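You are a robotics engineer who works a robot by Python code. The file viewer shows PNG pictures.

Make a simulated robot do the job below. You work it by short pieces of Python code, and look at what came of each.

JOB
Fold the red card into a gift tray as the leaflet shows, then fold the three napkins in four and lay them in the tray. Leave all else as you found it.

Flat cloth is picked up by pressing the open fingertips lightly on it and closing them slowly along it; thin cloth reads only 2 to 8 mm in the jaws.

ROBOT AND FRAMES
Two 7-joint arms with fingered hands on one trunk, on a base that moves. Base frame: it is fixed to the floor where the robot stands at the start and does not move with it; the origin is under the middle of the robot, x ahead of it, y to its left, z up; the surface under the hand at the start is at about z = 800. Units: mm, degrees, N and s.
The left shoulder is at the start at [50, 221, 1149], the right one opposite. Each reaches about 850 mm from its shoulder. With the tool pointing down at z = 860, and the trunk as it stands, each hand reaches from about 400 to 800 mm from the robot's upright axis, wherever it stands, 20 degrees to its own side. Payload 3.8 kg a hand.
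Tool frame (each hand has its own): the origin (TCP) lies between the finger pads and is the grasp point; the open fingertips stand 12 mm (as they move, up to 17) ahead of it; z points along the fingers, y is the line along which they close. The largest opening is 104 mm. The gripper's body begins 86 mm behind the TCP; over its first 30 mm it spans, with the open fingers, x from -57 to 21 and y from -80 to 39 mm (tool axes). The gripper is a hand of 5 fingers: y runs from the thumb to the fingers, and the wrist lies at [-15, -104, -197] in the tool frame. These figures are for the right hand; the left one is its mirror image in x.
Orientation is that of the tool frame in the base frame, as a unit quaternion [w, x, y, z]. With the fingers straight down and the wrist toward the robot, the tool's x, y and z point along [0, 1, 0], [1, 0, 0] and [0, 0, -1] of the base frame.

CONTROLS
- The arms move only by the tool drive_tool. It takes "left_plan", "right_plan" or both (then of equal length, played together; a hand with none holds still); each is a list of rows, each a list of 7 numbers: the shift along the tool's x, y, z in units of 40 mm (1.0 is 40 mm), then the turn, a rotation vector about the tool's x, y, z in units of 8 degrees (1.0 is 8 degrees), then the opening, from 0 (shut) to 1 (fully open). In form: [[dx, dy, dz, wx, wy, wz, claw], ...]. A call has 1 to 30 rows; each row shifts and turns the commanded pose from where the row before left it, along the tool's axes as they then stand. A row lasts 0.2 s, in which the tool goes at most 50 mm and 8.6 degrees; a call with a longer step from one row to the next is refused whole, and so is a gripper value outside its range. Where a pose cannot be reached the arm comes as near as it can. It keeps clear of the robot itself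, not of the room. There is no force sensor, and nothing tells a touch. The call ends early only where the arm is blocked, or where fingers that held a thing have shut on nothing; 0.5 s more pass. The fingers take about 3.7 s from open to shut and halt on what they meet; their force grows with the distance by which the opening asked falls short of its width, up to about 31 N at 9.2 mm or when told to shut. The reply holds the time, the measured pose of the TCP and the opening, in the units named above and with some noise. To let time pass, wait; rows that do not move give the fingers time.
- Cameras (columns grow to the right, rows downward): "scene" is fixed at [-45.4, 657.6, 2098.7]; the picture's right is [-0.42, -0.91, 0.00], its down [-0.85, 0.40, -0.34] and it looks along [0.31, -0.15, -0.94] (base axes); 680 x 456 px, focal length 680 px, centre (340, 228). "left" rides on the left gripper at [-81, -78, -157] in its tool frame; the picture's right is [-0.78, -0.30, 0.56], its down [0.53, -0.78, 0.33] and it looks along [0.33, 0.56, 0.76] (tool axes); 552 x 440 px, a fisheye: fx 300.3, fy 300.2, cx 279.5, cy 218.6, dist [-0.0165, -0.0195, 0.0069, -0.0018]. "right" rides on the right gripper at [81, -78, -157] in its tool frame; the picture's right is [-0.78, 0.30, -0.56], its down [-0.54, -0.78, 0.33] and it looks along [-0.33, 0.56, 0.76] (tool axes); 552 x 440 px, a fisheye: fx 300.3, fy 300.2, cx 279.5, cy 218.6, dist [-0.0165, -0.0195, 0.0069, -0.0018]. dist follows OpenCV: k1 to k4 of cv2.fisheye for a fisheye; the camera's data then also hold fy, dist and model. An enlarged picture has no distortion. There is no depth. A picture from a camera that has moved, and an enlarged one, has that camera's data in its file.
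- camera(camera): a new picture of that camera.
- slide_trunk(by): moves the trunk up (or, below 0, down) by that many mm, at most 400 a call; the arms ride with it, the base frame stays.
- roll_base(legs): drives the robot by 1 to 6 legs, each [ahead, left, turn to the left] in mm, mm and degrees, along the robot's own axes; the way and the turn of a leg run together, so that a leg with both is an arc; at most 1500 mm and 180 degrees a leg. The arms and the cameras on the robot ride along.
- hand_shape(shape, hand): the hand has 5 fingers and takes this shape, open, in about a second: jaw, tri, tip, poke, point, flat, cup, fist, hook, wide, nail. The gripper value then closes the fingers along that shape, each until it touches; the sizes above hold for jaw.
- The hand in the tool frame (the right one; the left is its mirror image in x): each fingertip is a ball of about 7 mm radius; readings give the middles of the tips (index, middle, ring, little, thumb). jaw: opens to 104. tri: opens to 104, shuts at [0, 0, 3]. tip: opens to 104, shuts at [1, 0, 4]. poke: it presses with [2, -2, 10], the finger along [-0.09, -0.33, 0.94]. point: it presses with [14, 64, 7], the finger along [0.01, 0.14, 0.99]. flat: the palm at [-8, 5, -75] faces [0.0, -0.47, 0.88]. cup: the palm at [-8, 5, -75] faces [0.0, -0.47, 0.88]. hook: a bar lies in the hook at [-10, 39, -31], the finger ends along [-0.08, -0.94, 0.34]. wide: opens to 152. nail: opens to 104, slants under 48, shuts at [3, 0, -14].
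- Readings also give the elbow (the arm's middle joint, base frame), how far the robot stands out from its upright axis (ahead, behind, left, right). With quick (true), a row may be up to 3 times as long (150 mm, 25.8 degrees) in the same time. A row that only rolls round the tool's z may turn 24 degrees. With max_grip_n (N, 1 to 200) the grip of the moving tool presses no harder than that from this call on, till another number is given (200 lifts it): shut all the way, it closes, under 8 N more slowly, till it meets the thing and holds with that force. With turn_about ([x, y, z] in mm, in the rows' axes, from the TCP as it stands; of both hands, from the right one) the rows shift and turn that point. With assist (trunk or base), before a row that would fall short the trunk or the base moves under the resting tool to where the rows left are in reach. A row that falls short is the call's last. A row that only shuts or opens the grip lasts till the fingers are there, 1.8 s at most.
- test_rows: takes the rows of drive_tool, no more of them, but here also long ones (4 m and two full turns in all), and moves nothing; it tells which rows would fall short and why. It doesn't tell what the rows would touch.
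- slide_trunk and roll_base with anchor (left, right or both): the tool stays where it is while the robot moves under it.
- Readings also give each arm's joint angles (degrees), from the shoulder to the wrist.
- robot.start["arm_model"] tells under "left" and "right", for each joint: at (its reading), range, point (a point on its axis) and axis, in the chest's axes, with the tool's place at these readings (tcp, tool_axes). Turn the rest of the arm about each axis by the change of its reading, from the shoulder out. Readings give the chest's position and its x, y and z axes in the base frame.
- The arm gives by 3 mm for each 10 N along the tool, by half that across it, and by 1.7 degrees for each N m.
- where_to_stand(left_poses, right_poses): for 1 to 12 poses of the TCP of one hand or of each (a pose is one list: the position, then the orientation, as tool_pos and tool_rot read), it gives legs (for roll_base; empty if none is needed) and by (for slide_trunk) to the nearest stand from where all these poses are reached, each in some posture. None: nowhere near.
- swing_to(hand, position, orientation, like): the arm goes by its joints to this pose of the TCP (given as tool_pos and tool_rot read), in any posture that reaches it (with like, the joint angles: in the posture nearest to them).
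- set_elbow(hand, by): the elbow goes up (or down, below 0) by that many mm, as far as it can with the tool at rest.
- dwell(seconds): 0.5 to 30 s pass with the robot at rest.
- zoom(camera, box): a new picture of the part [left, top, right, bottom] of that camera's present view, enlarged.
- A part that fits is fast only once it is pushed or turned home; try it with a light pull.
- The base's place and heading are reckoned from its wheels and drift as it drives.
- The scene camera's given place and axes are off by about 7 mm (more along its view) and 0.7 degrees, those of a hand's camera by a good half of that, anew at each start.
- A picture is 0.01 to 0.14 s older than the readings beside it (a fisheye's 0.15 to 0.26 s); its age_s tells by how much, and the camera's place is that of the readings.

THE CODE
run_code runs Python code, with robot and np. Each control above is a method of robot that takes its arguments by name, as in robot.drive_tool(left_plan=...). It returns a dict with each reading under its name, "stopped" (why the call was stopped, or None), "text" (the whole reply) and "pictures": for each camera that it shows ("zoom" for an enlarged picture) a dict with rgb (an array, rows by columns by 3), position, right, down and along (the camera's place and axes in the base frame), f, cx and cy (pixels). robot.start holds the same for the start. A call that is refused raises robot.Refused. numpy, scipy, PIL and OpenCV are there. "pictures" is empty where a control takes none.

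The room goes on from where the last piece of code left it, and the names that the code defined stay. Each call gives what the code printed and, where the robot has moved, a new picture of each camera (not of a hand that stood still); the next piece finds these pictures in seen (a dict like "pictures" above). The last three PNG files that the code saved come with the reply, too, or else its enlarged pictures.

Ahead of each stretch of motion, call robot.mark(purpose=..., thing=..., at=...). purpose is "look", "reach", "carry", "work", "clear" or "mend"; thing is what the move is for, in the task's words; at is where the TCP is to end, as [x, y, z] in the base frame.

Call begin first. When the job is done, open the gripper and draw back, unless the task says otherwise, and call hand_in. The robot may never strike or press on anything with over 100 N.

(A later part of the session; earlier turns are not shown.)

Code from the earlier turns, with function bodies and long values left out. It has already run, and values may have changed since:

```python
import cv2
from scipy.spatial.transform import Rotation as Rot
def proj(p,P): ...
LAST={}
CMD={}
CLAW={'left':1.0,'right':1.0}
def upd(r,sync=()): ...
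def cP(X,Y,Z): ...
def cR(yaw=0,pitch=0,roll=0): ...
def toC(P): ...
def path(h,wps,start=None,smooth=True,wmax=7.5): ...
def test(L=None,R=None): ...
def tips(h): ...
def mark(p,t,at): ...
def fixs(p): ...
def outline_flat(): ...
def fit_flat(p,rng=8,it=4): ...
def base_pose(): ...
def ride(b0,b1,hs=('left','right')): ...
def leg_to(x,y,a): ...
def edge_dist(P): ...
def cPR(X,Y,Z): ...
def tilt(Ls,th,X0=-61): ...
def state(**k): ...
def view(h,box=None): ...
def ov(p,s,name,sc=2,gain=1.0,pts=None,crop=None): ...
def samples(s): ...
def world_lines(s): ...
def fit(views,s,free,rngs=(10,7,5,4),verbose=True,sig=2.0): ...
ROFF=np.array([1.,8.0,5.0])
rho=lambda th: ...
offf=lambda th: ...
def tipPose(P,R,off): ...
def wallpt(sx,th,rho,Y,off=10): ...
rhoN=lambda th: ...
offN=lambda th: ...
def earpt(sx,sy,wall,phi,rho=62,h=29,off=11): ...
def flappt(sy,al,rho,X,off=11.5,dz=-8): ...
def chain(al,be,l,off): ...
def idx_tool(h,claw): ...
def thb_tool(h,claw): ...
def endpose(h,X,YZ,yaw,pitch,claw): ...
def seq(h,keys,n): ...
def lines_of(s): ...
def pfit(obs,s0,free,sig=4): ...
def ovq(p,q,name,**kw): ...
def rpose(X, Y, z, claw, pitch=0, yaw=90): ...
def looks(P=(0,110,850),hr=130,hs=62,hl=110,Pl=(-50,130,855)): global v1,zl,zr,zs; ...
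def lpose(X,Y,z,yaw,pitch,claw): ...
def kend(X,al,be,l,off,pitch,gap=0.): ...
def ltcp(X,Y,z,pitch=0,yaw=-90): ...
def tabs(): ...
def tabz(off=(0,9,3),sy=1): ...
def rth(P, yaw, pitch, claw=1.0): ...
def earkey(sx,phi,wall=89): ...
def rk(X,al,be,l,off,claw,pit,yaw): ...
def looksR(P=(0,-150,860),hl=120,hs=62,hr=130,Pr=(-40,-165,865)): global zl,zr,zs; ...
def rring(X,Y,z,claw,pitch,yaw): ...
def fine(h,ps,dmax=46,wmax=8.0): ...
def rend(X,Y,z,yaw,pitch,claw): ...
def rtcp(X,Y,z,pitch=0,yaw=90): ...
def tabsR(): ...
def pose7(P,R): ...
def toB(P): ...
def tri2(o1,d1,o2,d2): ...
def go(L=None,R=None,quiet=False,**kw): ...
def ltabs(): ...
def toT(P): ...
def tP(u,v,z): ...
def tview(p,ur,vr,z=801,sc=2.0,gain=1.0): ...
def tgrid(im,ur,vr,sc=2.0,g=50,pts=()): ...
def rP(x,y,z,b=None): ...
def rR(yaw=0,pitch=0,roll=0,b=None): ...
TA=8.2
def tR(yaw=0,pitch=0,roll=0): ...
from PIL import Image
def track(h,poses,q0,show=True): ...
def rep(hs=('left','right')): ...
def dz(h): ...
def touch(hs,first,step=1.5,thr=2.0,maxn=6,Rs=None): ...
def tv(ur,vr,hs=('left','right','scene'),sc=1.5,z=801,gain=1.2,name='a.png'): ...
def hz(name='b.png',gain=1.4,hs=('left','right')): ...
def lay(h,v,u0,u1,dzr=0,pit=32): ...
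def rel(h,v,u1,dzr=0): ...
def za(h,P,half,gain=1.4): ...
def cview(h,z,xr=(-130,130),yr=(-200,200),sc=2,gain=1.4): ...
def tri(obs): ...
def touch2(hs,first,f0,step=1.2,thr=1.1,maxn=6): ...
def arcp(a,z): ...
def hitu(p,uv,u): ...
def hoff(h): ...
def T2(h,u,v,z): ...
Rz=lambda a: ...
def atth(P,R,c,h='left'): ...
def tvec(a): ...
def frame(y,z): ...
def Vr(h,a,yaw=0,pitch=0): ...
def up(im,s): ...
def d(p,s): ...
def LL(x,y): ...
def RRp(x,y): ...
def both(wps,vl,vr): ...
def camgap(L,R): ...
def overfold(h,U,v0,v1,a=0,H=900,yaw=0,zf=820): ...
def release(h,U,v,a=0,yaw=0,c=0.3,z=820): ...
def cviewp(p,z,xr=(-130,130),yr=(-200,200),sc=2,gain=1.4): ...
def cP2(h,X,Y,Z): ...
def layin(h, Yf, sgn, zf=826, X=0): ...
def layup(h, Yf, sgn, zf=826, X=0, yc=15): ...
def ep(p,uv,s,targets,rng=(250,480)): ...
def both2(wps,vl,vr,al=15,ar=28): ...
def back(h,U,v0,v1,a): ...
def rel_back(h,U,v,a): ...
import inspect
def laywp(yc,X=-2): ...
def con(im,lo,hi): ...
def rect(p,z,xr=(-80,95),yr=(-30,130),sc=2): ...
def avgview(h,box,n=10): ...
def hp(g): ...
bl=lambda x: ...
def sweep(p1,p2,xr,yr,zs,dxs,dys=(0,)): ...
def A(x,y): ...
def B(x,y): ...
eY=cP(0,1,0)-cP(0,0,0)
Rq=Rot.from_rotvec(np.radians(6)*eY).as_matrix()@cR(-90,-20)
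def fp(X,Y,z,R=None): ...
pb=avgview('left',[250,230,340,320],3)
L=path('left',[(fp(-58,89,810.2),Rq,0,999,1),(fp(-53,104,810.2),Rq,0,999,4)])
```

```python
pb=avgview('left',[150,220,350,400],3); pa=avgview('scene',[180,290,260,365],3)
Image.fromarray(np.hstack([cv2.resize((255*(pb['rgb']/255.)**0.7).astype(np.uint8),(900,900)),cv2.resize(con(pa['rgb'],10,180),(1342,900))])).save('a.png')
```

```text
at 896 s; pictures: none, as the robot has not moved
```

View /workdir/runs/start0/a.png

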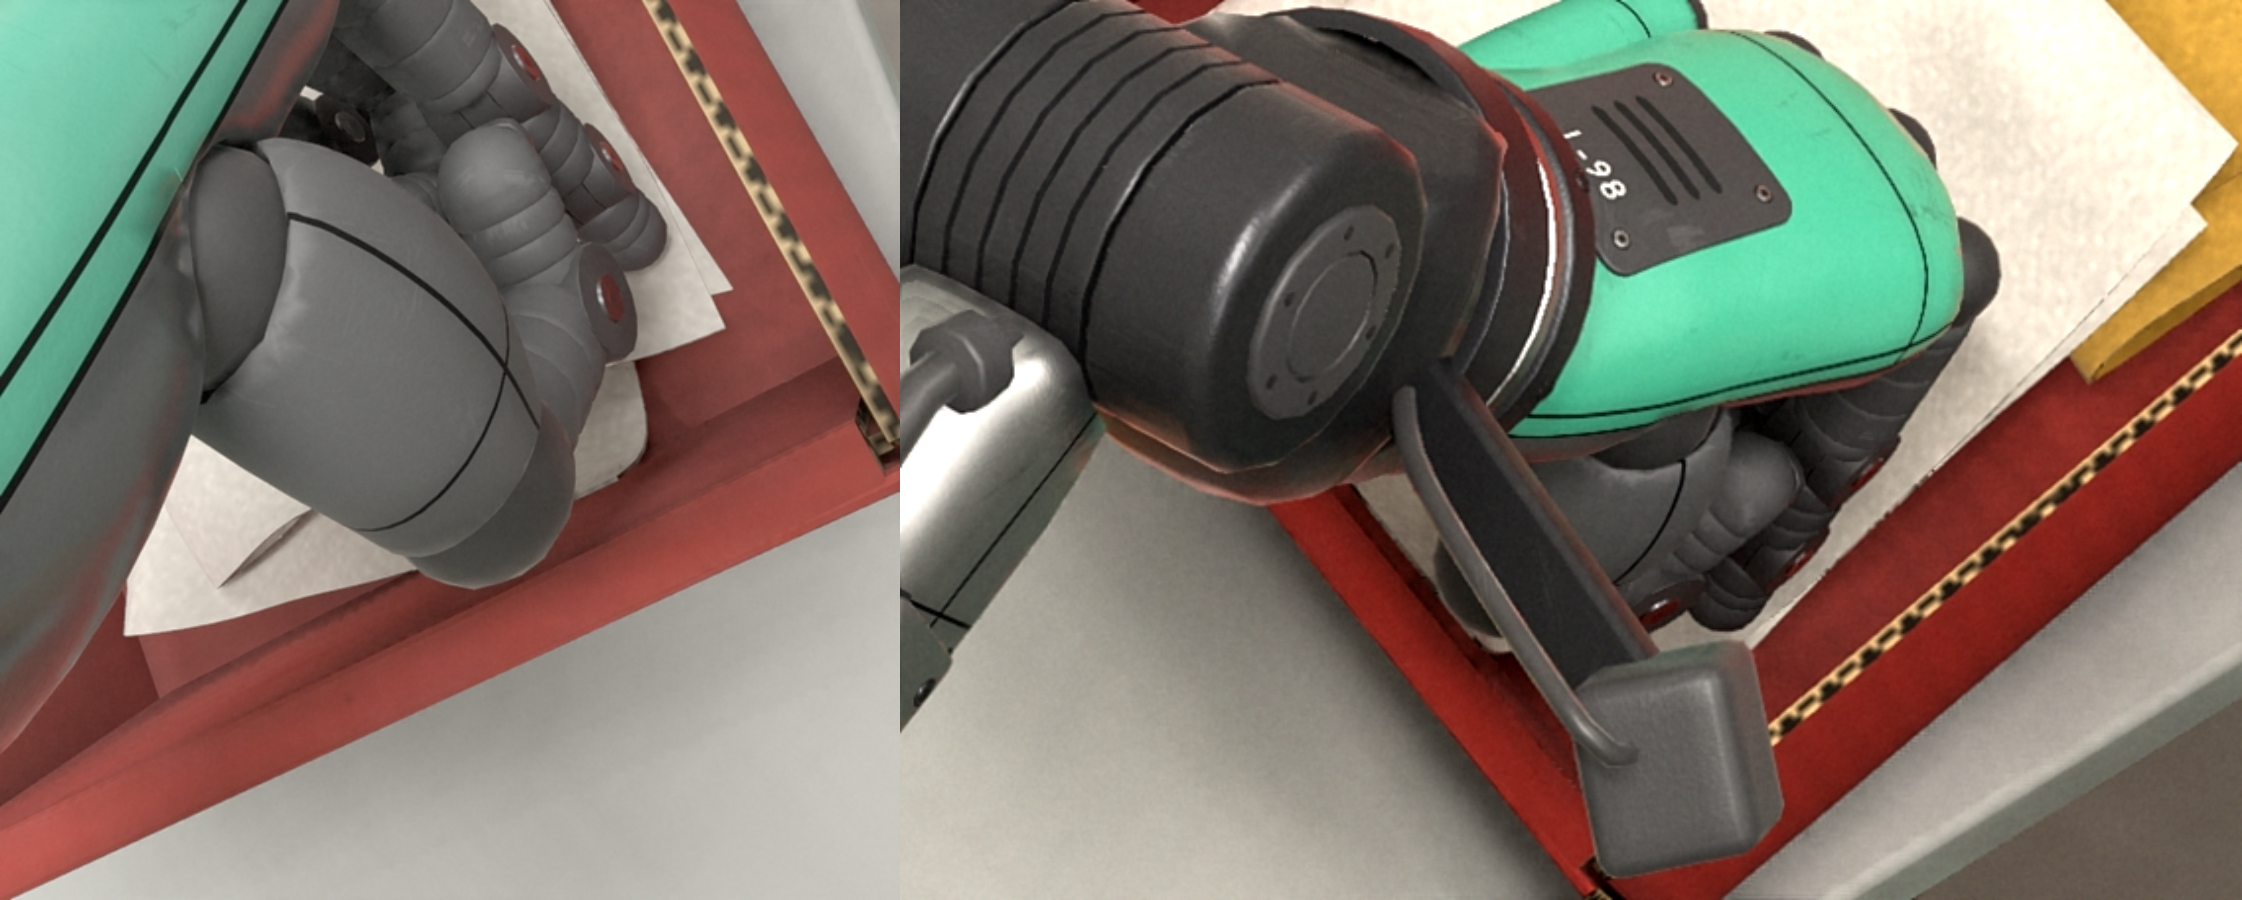

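```python
L=path('left',[(fp(-51,104,818),Rq,0,999,1),(fp(-28,105,819),Rq,0,999,2),(fp(-25,105,811.3),Rq,0,999,2),(fp(-25.5,104,811.2),Rq,0,999,1),(fp(-34,79,811.2),Rq,0,999,5)])
mark('mend','white napkin',L[-1][0])
r=go(L,quiet=True); rep(('left',)); print(toC(tips('left')[0]), LAST['left_fingertips'][0])
Image.fromarray(np.hstack([cview('left',806,xr=(-110,110),yr=(-110,180),sc=3.2,gain=1.3),cview('scene',806,xr=(-110,110),yr=(-110,180),sc=3.2,gain=1.1)])).save('b.png')
```

```text
left T [ 69.5 111.7 814.9] meas-cmd [ 0.2 -0.5  1. ] rot 0.3 grip 0.0 tips z [811.8, 859.0, 866.5, 871.9, 855.3] q [63, 31, -83, 93, 75, -68, -22]
[-33.6  80.2 811.8] [-2.0, 0.2, 3.5]
at 899 s; pictures: scene, left, b.png
```

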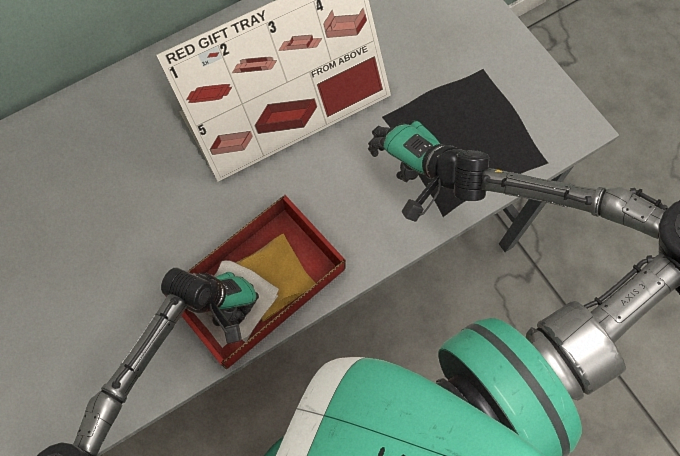

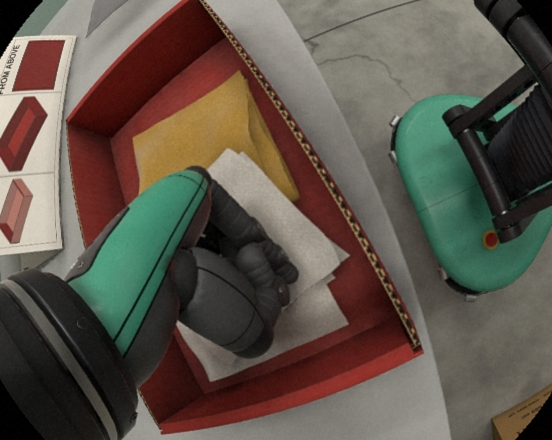

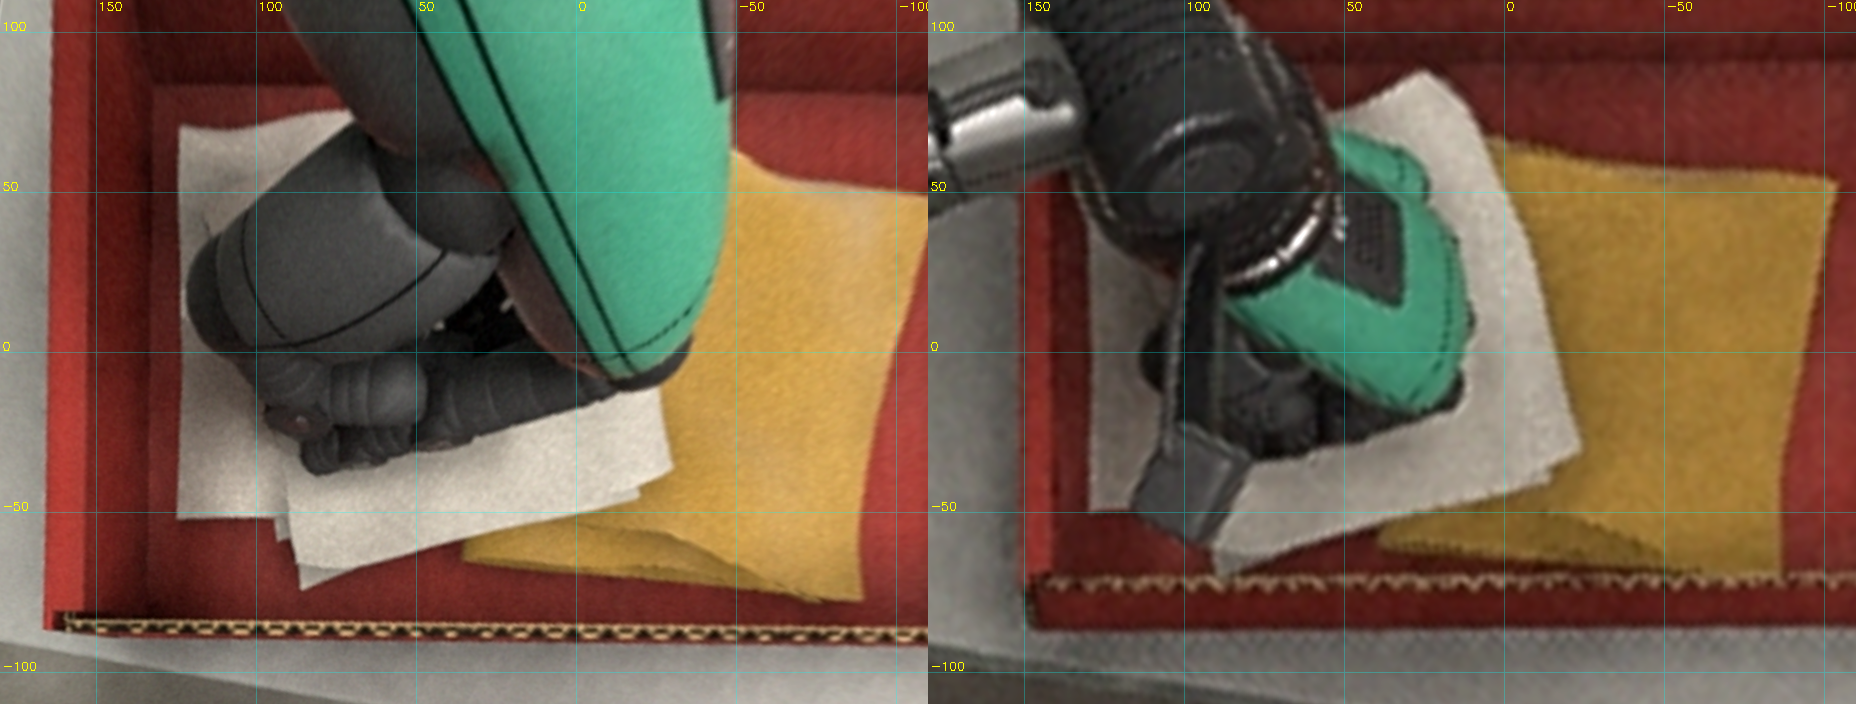

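```python
pb=avgview('left',[270,220,380,340],4)
Image.fromarray(con(pb['rgb'],20,170)).resize((1000,1000),Image.BICUBIC).save('c.png')
```

```text
at 899 s; pictures: c.png
```

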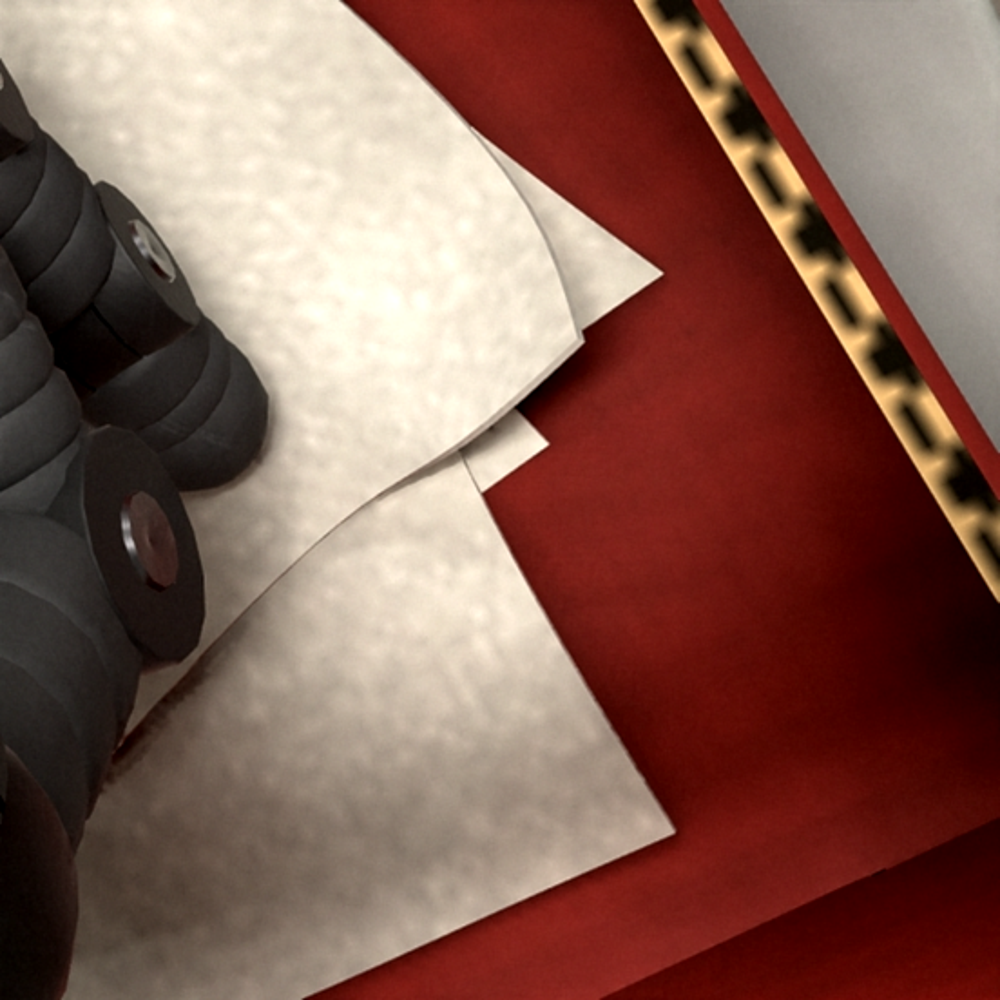

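```python
Rq2=Rot.from_rotvec(np.radians(10)*eY).as_matrix()@cR(-90,-20)
L=path('left',[(fp(-36,79,819),Rq,0,999,1),(fp(-57,76,821,Rq2),Rq2,0,999,2),(fp(-60,76,810.4,Rq2),Rq2,0,999,2),(fp(-60,77,810.4,Rq2),Rq2,0,999,1),(fp(-59,100,810.4,Rq2),Rq2,0,999,5)])
mark('mend','white napkin',L[-1][0])
r=go(L,quiet=True); rep(('left',)); print(toC(tips('left')[0]), LAST['left_fingertips'][0])
Image.fromarray(np.hstack([cview('left',806,xr=(-110,110),yr=(-110,180),sc=3.2,gain=1.3),cview('scene',806,xr=(-110,110),yr=(-110,180),sc=3.2,gain=1.1)])).save('b.png')
pb=avgview('left',[160,210,360,400],3)
Image.fromarray(con(pb['rgb'],10,170)).resize((1000,1000),Image.BICUBIC).save('c.png')
```

```text
left T [ 41.5 128.  814.5] meas-cmd [ 0.  -1.2  1.6] rot 0.3 grip 0.0 tips z [811.4, 857.5, 863.8, 868.3, 855.0] q [62, 36, -83, 97, 79, -69, -22]
[-59.5  99.4 811.4] [-2.4, 1.4, 3.3]
at 902 s; pictures: scene, left, b.png, c.png
```

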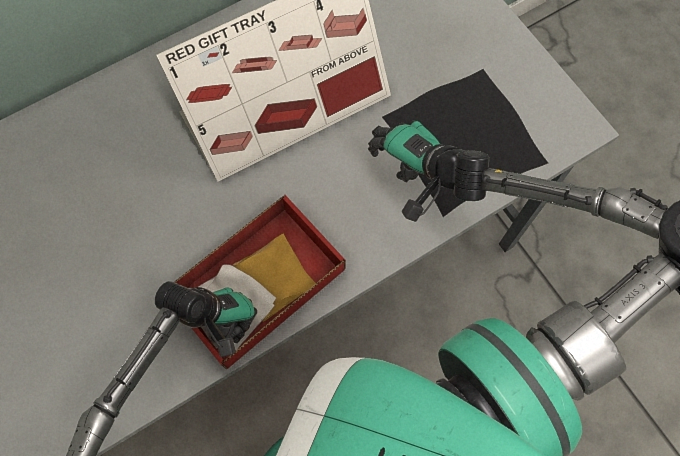

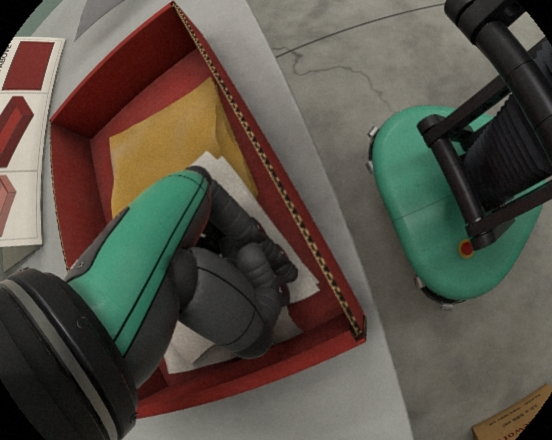

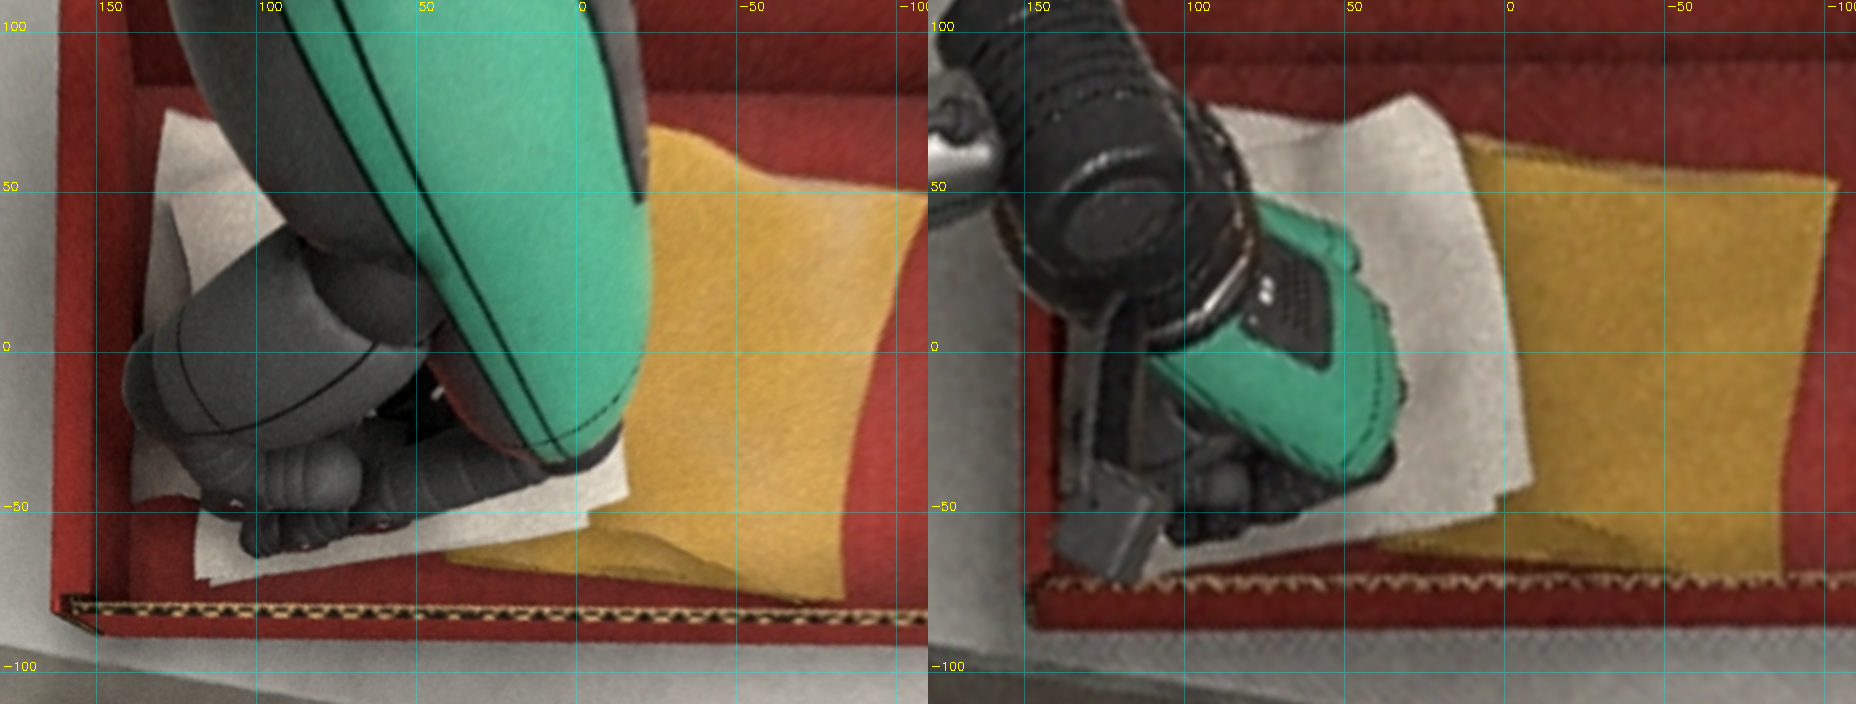

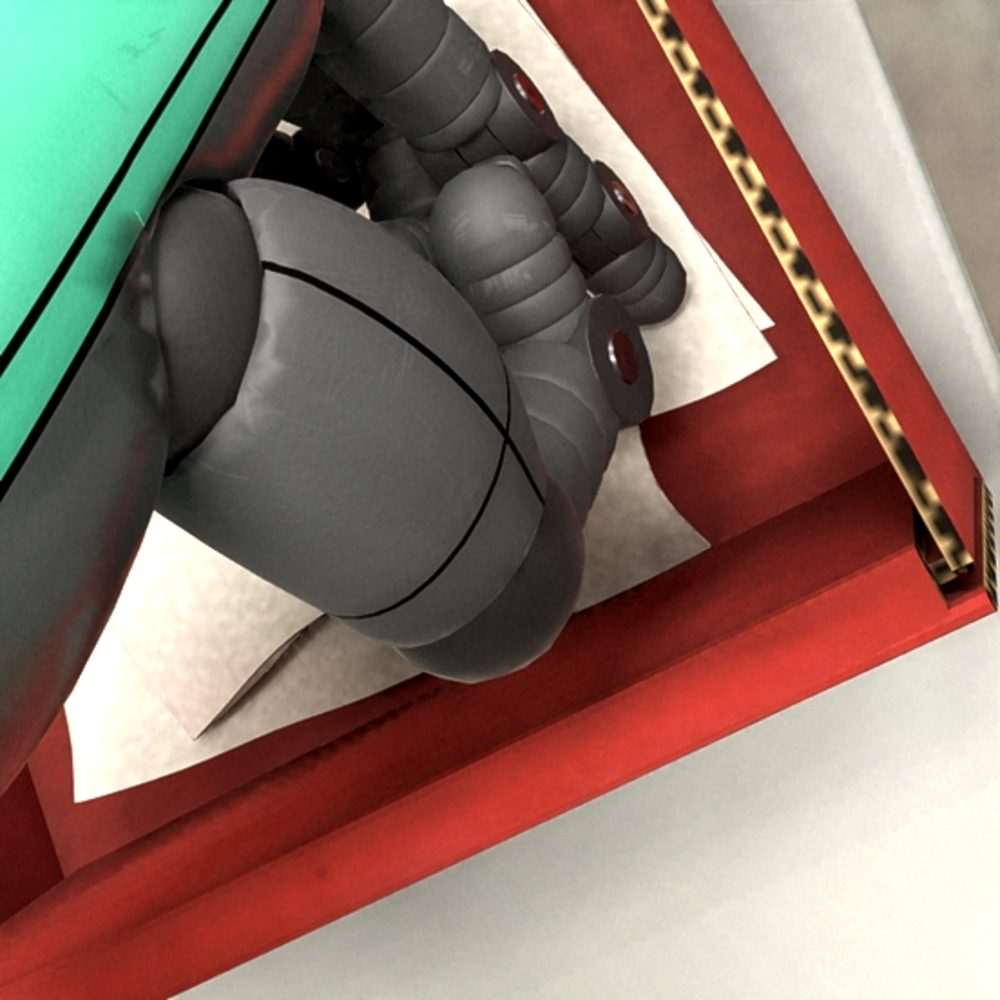

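```python
L=path('left',[(fp(-56,111,810.4,Rq2),Rq2,0,999,3),(fp(-56,110,822,Rq2),Rq2,0,999,2),(fp(-50,95,885,Rq2),Rq2,0,999,2),(cP(-20,190,965),cR(-60,0),0,999,5)])
test(L)
mark('mend','white napkin',L[2][0])
r=go(L,quiet=True); rep(('left',))
Image.fromarray(np.hstack([cview('left',806,xr=(-110,110),yr=(-150,160),sc=3.0,gain=1.2),cview('scene',806,xr=(-110,110),yr=(-150,160),sc=3.0,gain=1.1)])).save('b.png')
pa=avgview('scene',[185,255,290,350],3)
Image.fromarray(con(pa['rgb'],20,200)).resize((1360,912),Image.BICUBIC).save('c.png')
```

```text
test 13 rows: every row is in reach
left fingertips at the last pose, as now bent (base frame): [[269.0, 827.0, 962.0], [273.0, 838.0, 1012.0], [282.0, 852.0, 1020.0], [289.0, 862.0, 1026.0], [264.0, 826.0, 1006.0]]
left T [ 63.  222.8 965.2] meas-cmd [-0.5 -0.2  0.2] rot 0.3 grip 0.0 tips z [962.3, 1011.8, 1020.3, 1026.4, 1006.5] q [61, 73, -67, 129, 75, -52, 4]
at 905 s; pictures: scene, left, b.png, c.png
```

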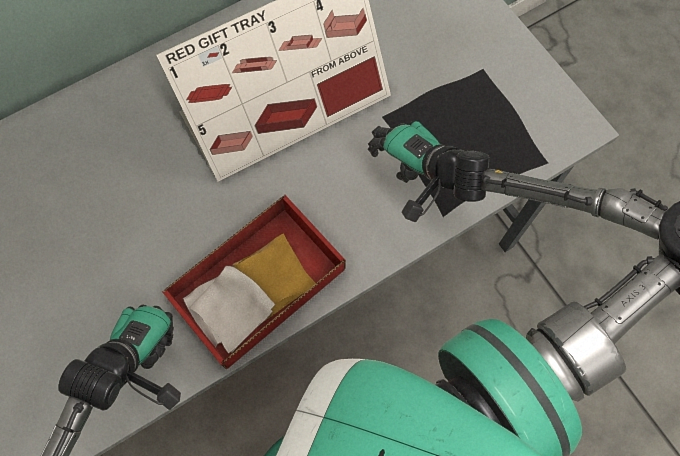

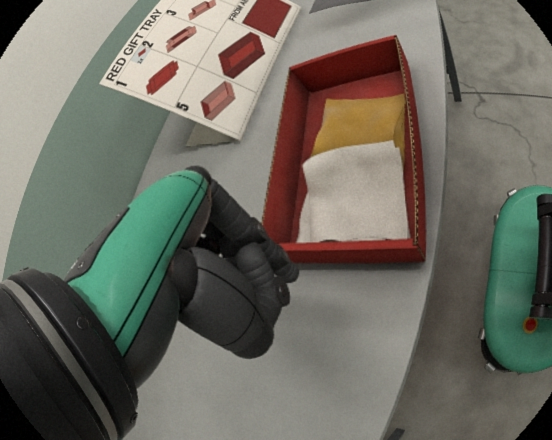

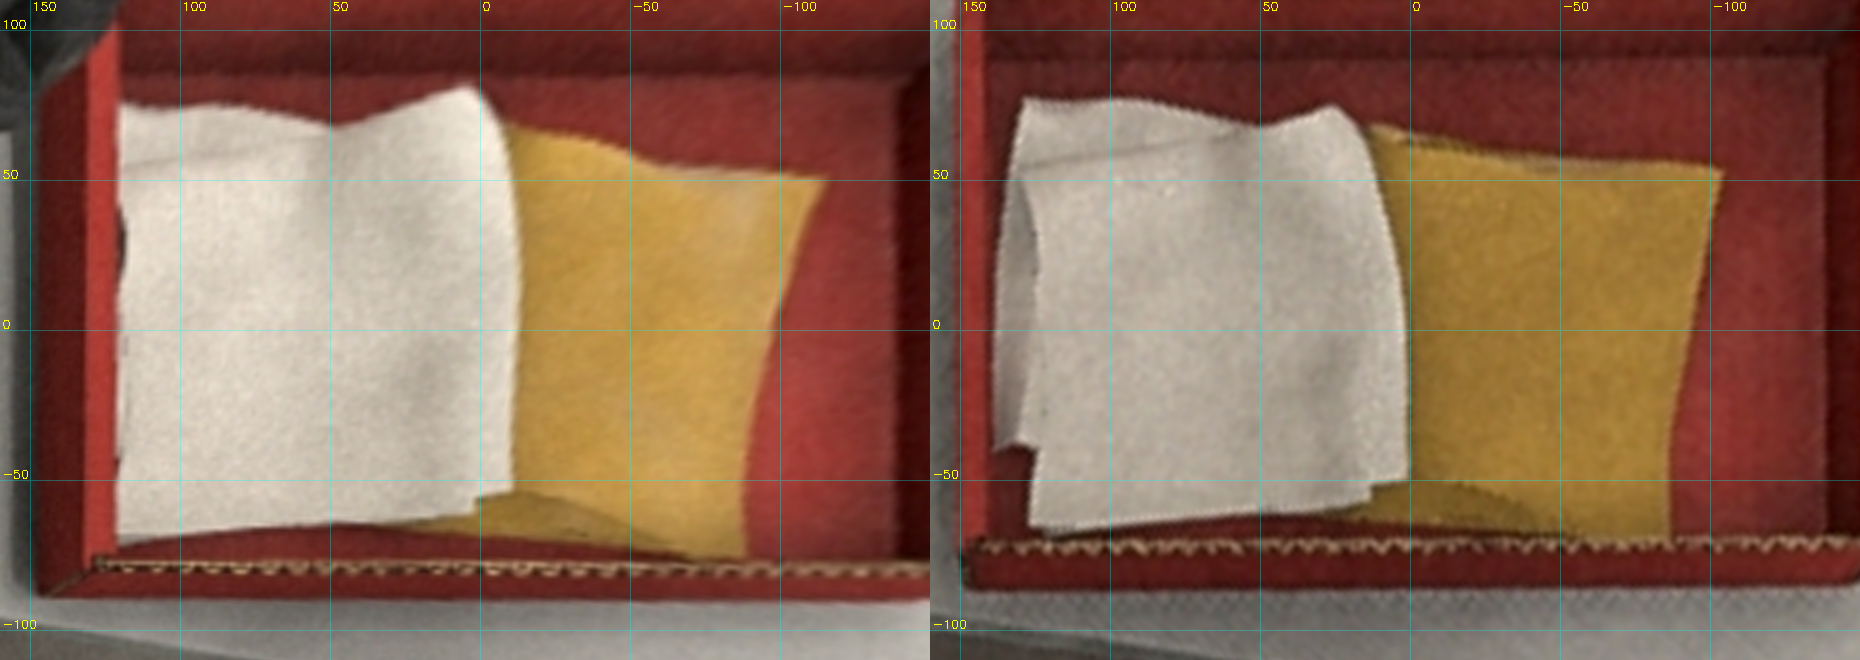

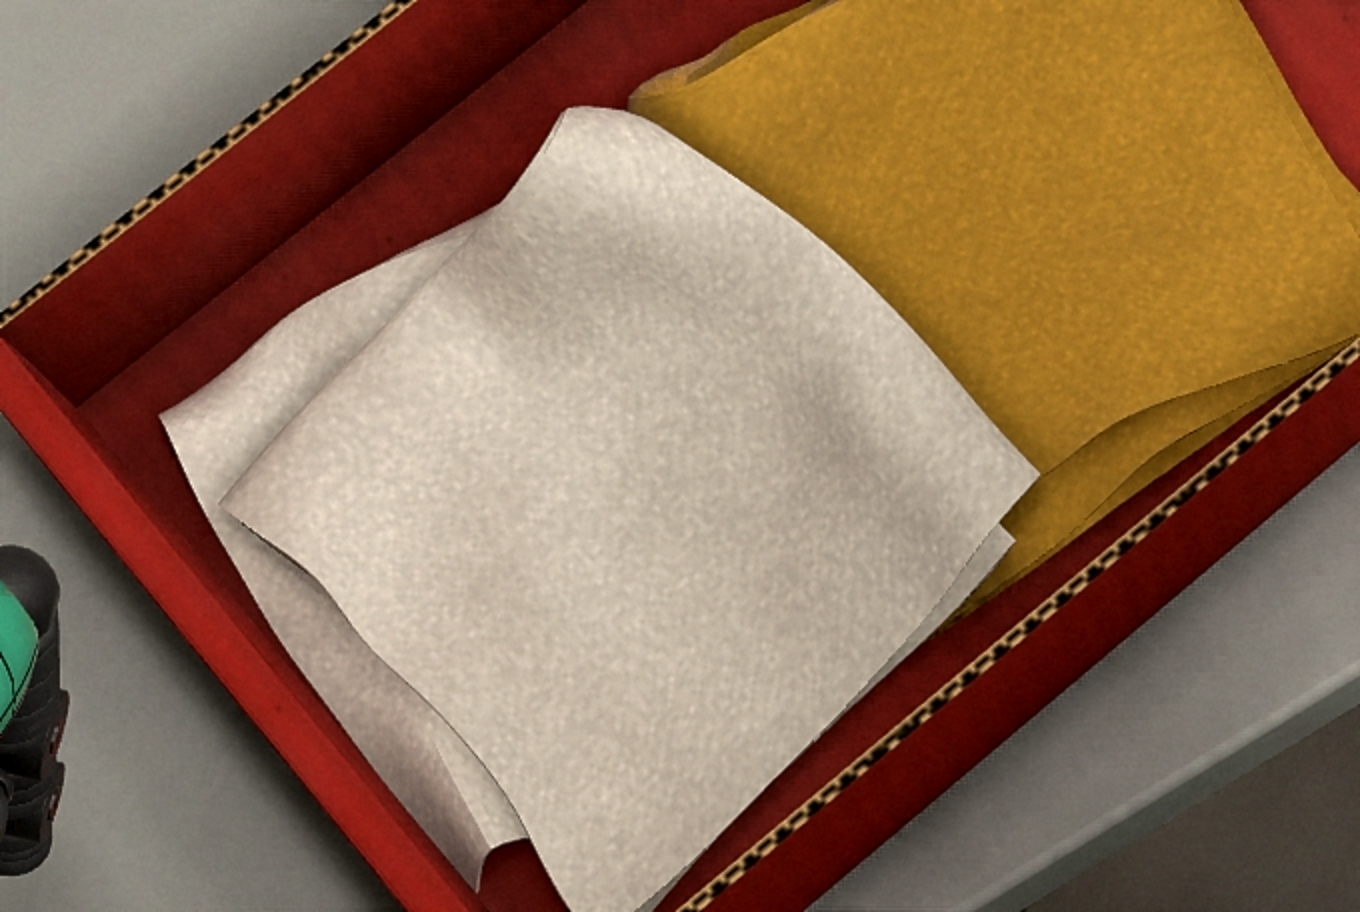

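```python
uvs=proj(view('scene'),np.array([cP(5,40,820)]))[0]; uvl=proj(view('left'),np.array([cP(5,40,820)]))[0]
pa=avgview('scene',[int(uvs[0]-60),int(uvs[1]-60),int(uvs[0]+60),int(uvs[1]+60)],8)
pbb=avgview('left',[int(uvl[0]-75),int(uvl[1]-75),int(uvl[0]+75),int(uvl[1]+75)],8)
xr,yr=(-80,90),(-70,140)
b=sweep(pa,pbb,xr,yr,np.arange(798,875,1.5),range(-12,3,2)); print(b[:3]); H,Q=b[3:]
print('Y  ',' '.join('%3d'%Y for Y in range(120,-65,-10)))
for X in range(70,-70,-10): print('%3d'%X,' '.join(('%3d'%(H[int((xr[1]-X)*2),int((yr[1]-Y)*2)]-803) if Q[int((xr[1]-X)*2),int((yr[1]-Y)*2)]>0.42 else '  .') for Y in range(120,-65,-10)))
for c in [(590,272),(607,10),(345,-3),(334,255)]: print(np.round(toT(np.r_[c,800])))
tv((-20,330),(-680,-320),hs=('right','scene'),sc=2)
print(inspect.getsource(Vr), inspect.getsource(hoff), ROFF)
```

```text
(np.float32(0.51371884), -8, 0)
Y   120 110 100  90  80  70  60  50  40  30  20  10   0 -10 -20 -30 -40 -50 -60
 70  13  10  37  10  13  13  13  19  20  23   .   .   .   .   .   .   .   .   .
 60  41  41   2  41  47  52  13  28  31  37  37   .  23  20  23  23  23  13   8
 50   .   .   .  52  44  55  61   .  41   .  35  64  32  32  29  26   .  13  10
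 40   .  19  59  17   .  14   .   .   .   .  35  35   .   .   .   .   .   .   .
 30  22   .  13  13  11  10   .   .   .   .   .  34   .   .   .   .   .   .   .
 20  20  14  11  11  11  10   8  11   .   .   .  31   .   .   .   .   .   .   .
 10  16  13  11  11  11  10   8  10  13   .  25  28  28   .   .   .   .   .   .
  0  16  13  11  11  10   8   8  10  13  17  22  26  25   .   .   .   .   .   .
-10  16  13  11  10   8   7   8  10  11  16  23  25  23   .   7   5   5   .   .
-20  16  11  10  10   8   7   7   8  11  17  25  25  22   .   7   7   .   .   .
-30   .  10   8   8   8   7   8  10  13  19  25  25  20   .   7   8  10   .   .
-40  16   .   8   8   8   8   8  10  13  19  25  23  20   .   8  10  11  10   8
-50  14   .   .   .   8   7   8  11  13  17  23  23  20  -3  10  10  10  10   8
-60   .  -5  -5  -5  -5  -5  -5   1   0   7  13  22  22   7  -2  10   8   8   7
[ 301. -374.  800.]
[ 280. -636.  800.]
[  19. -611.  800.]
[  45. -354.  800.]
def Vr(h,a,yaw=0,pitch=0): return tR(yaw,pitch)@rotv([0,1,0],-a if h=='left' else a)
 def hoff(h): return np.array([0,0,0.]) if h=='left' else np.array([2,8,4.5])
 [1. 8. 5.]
at 905 s; pictures: a.png
```

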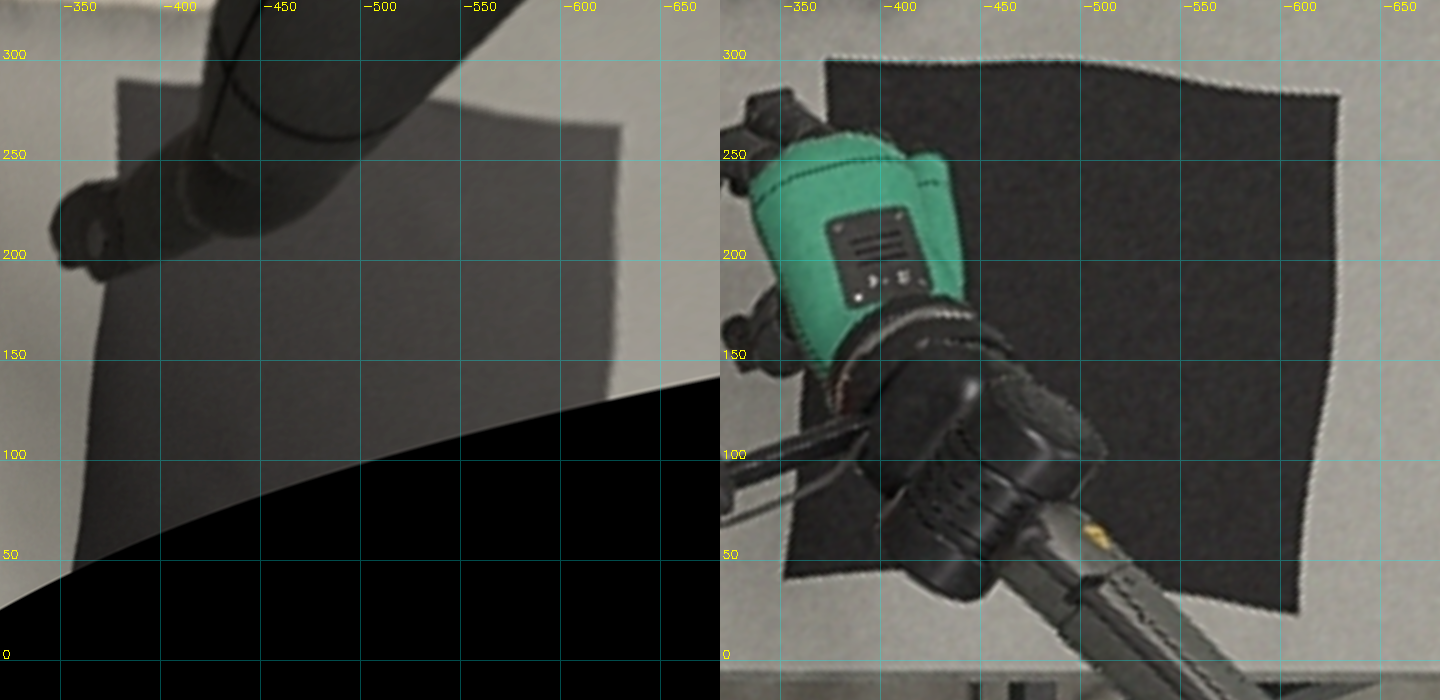

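```python
mark('reach','black napkin',tP(-42,-338,965))
r=robot.hand_shape(shape='tri',hand='left'); upd(r); CLAW['left']=1.0
r=robot.roll_base(legs=[leg_to(*np.r_[tP(-440,-488,0)[:2],TA])]); upd(r,('left','right')); print(r['stopped']); rep()
print(base_pose())
tv((-60,330),(-680,-300),hs=('left','right','scene'),sc=1.6)
```

```text
None
left T [ -41.8 -341.   964.9] meas-cmd [0. 0. 0.] rot 0.0 grip 96.2 tips z [962.1, 961.0, 1020.0, 1025.3, 963.1] q [61, 73, -67, 129, 75, -52, 4]
right T [  22.5 -832.7  981.3] meas-cmd [0. 0. 0.] rot 0.0 grip 46.9 tips z [985.6, 984.9, 1031.9, 1039.2, 970.5] q [13, 103, -30, 125, 41, -23, 59]
[-128.6   51.2    8.1]
at 910 s; pictures: scene, right, left, a.png
```

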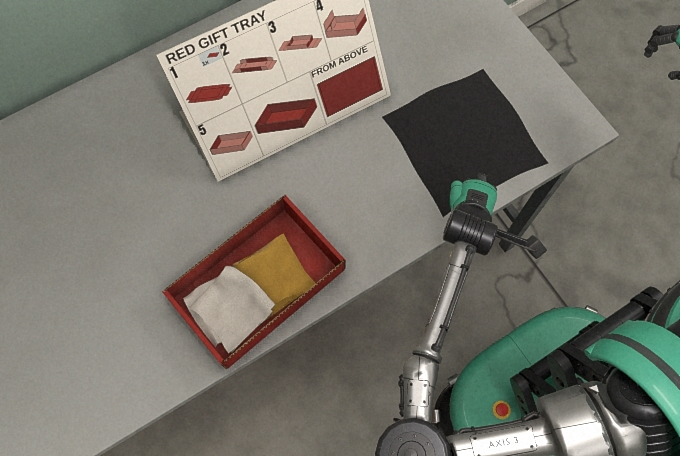

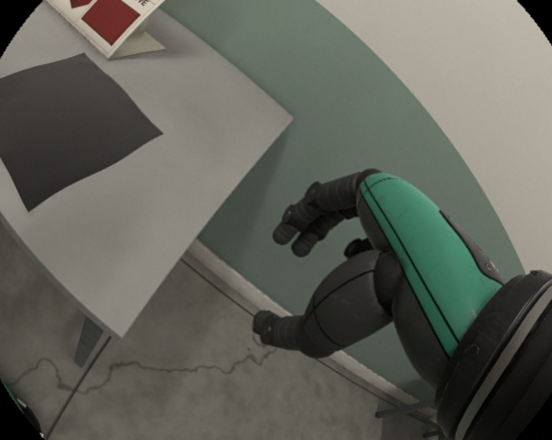

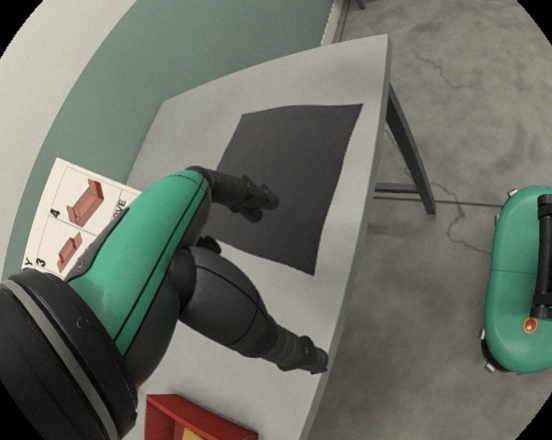

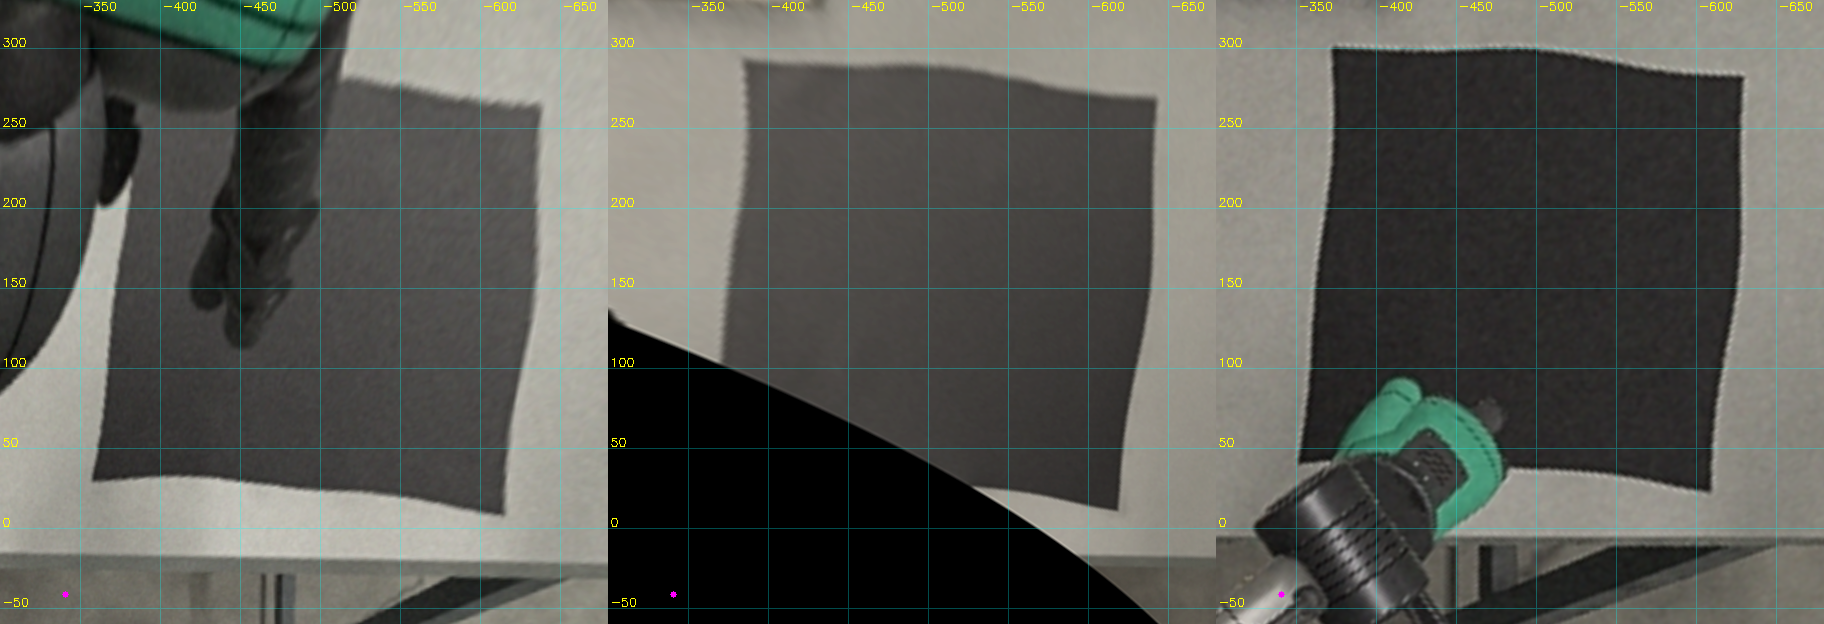

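```python
L=path('left',[(T2('left',60,-378,915),tR(-15,0.3),0.7,999,5),(T2('left',112,-387,845),tR(-5,0.3),0.55,999,4)])
R=path('right',[(T2('right',72,-640,915),tR(0,4),0.55,999,5),(T2('right',93,-603,845),tR(-5,0.3),0.55,999,4)])
print(camgap(L,R)); test(L,R)
```

```text
[368, 291, 223, 166, 124, 100, 80, 64, 54]
test 9 rows: every row is in reach
left fingertips at the last pose, as now bent (base frame): [[464.0, 227.0, 843.0], [463.0, 244.0, 842.0], [396.0, 256.0, 901.0], [394.0, 267.0, 907.0], [346.0, 228.0, 843.0]]
right fingertips at the last pose, as now bent (base frame): [[447.0, 34.0, 847.0], [448.0, 16.0, 847.0], [412.0, -2.0, 905.0], [411.0, -14.0, 912.0], [386.0, 21.0, 847.0]]
at 912 s; pictures: scene
```

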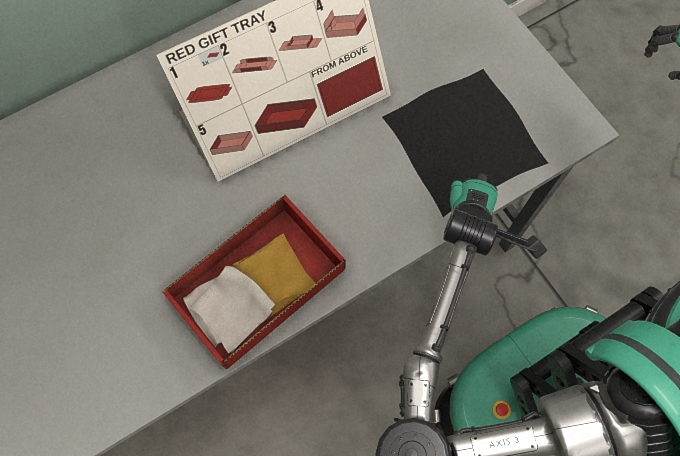

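```python
mark('reach','black napkin',L[-1][0])
r=go(L,R,quiet=True); rep()
tv((-70,330),(-680,-300),hs=('left','right'),sc=2.2,z=800,gain=1.3)
```

```text
left T [ 111.6 -387.1  845.7] meas-cmd [-0.4 -0.1  0.7] rot 0.1 grip 57.0 tips z [841.8, 841.6, 900.9, 907.7, 842.1] q [57, 37, -72, 94, 30, -63, 57]
right T [  94.6 -595.7  849.7] meas-cmd [-0.3 -0.7  0.2] rot 0.1 grip 55.3 tips z [845.9, 845.5, 903.8, 911.7, 846.4] q [37, 27, -48, 98, 13, -77, 52]
at 915 s; pictures: scene, right, left, a.png
```

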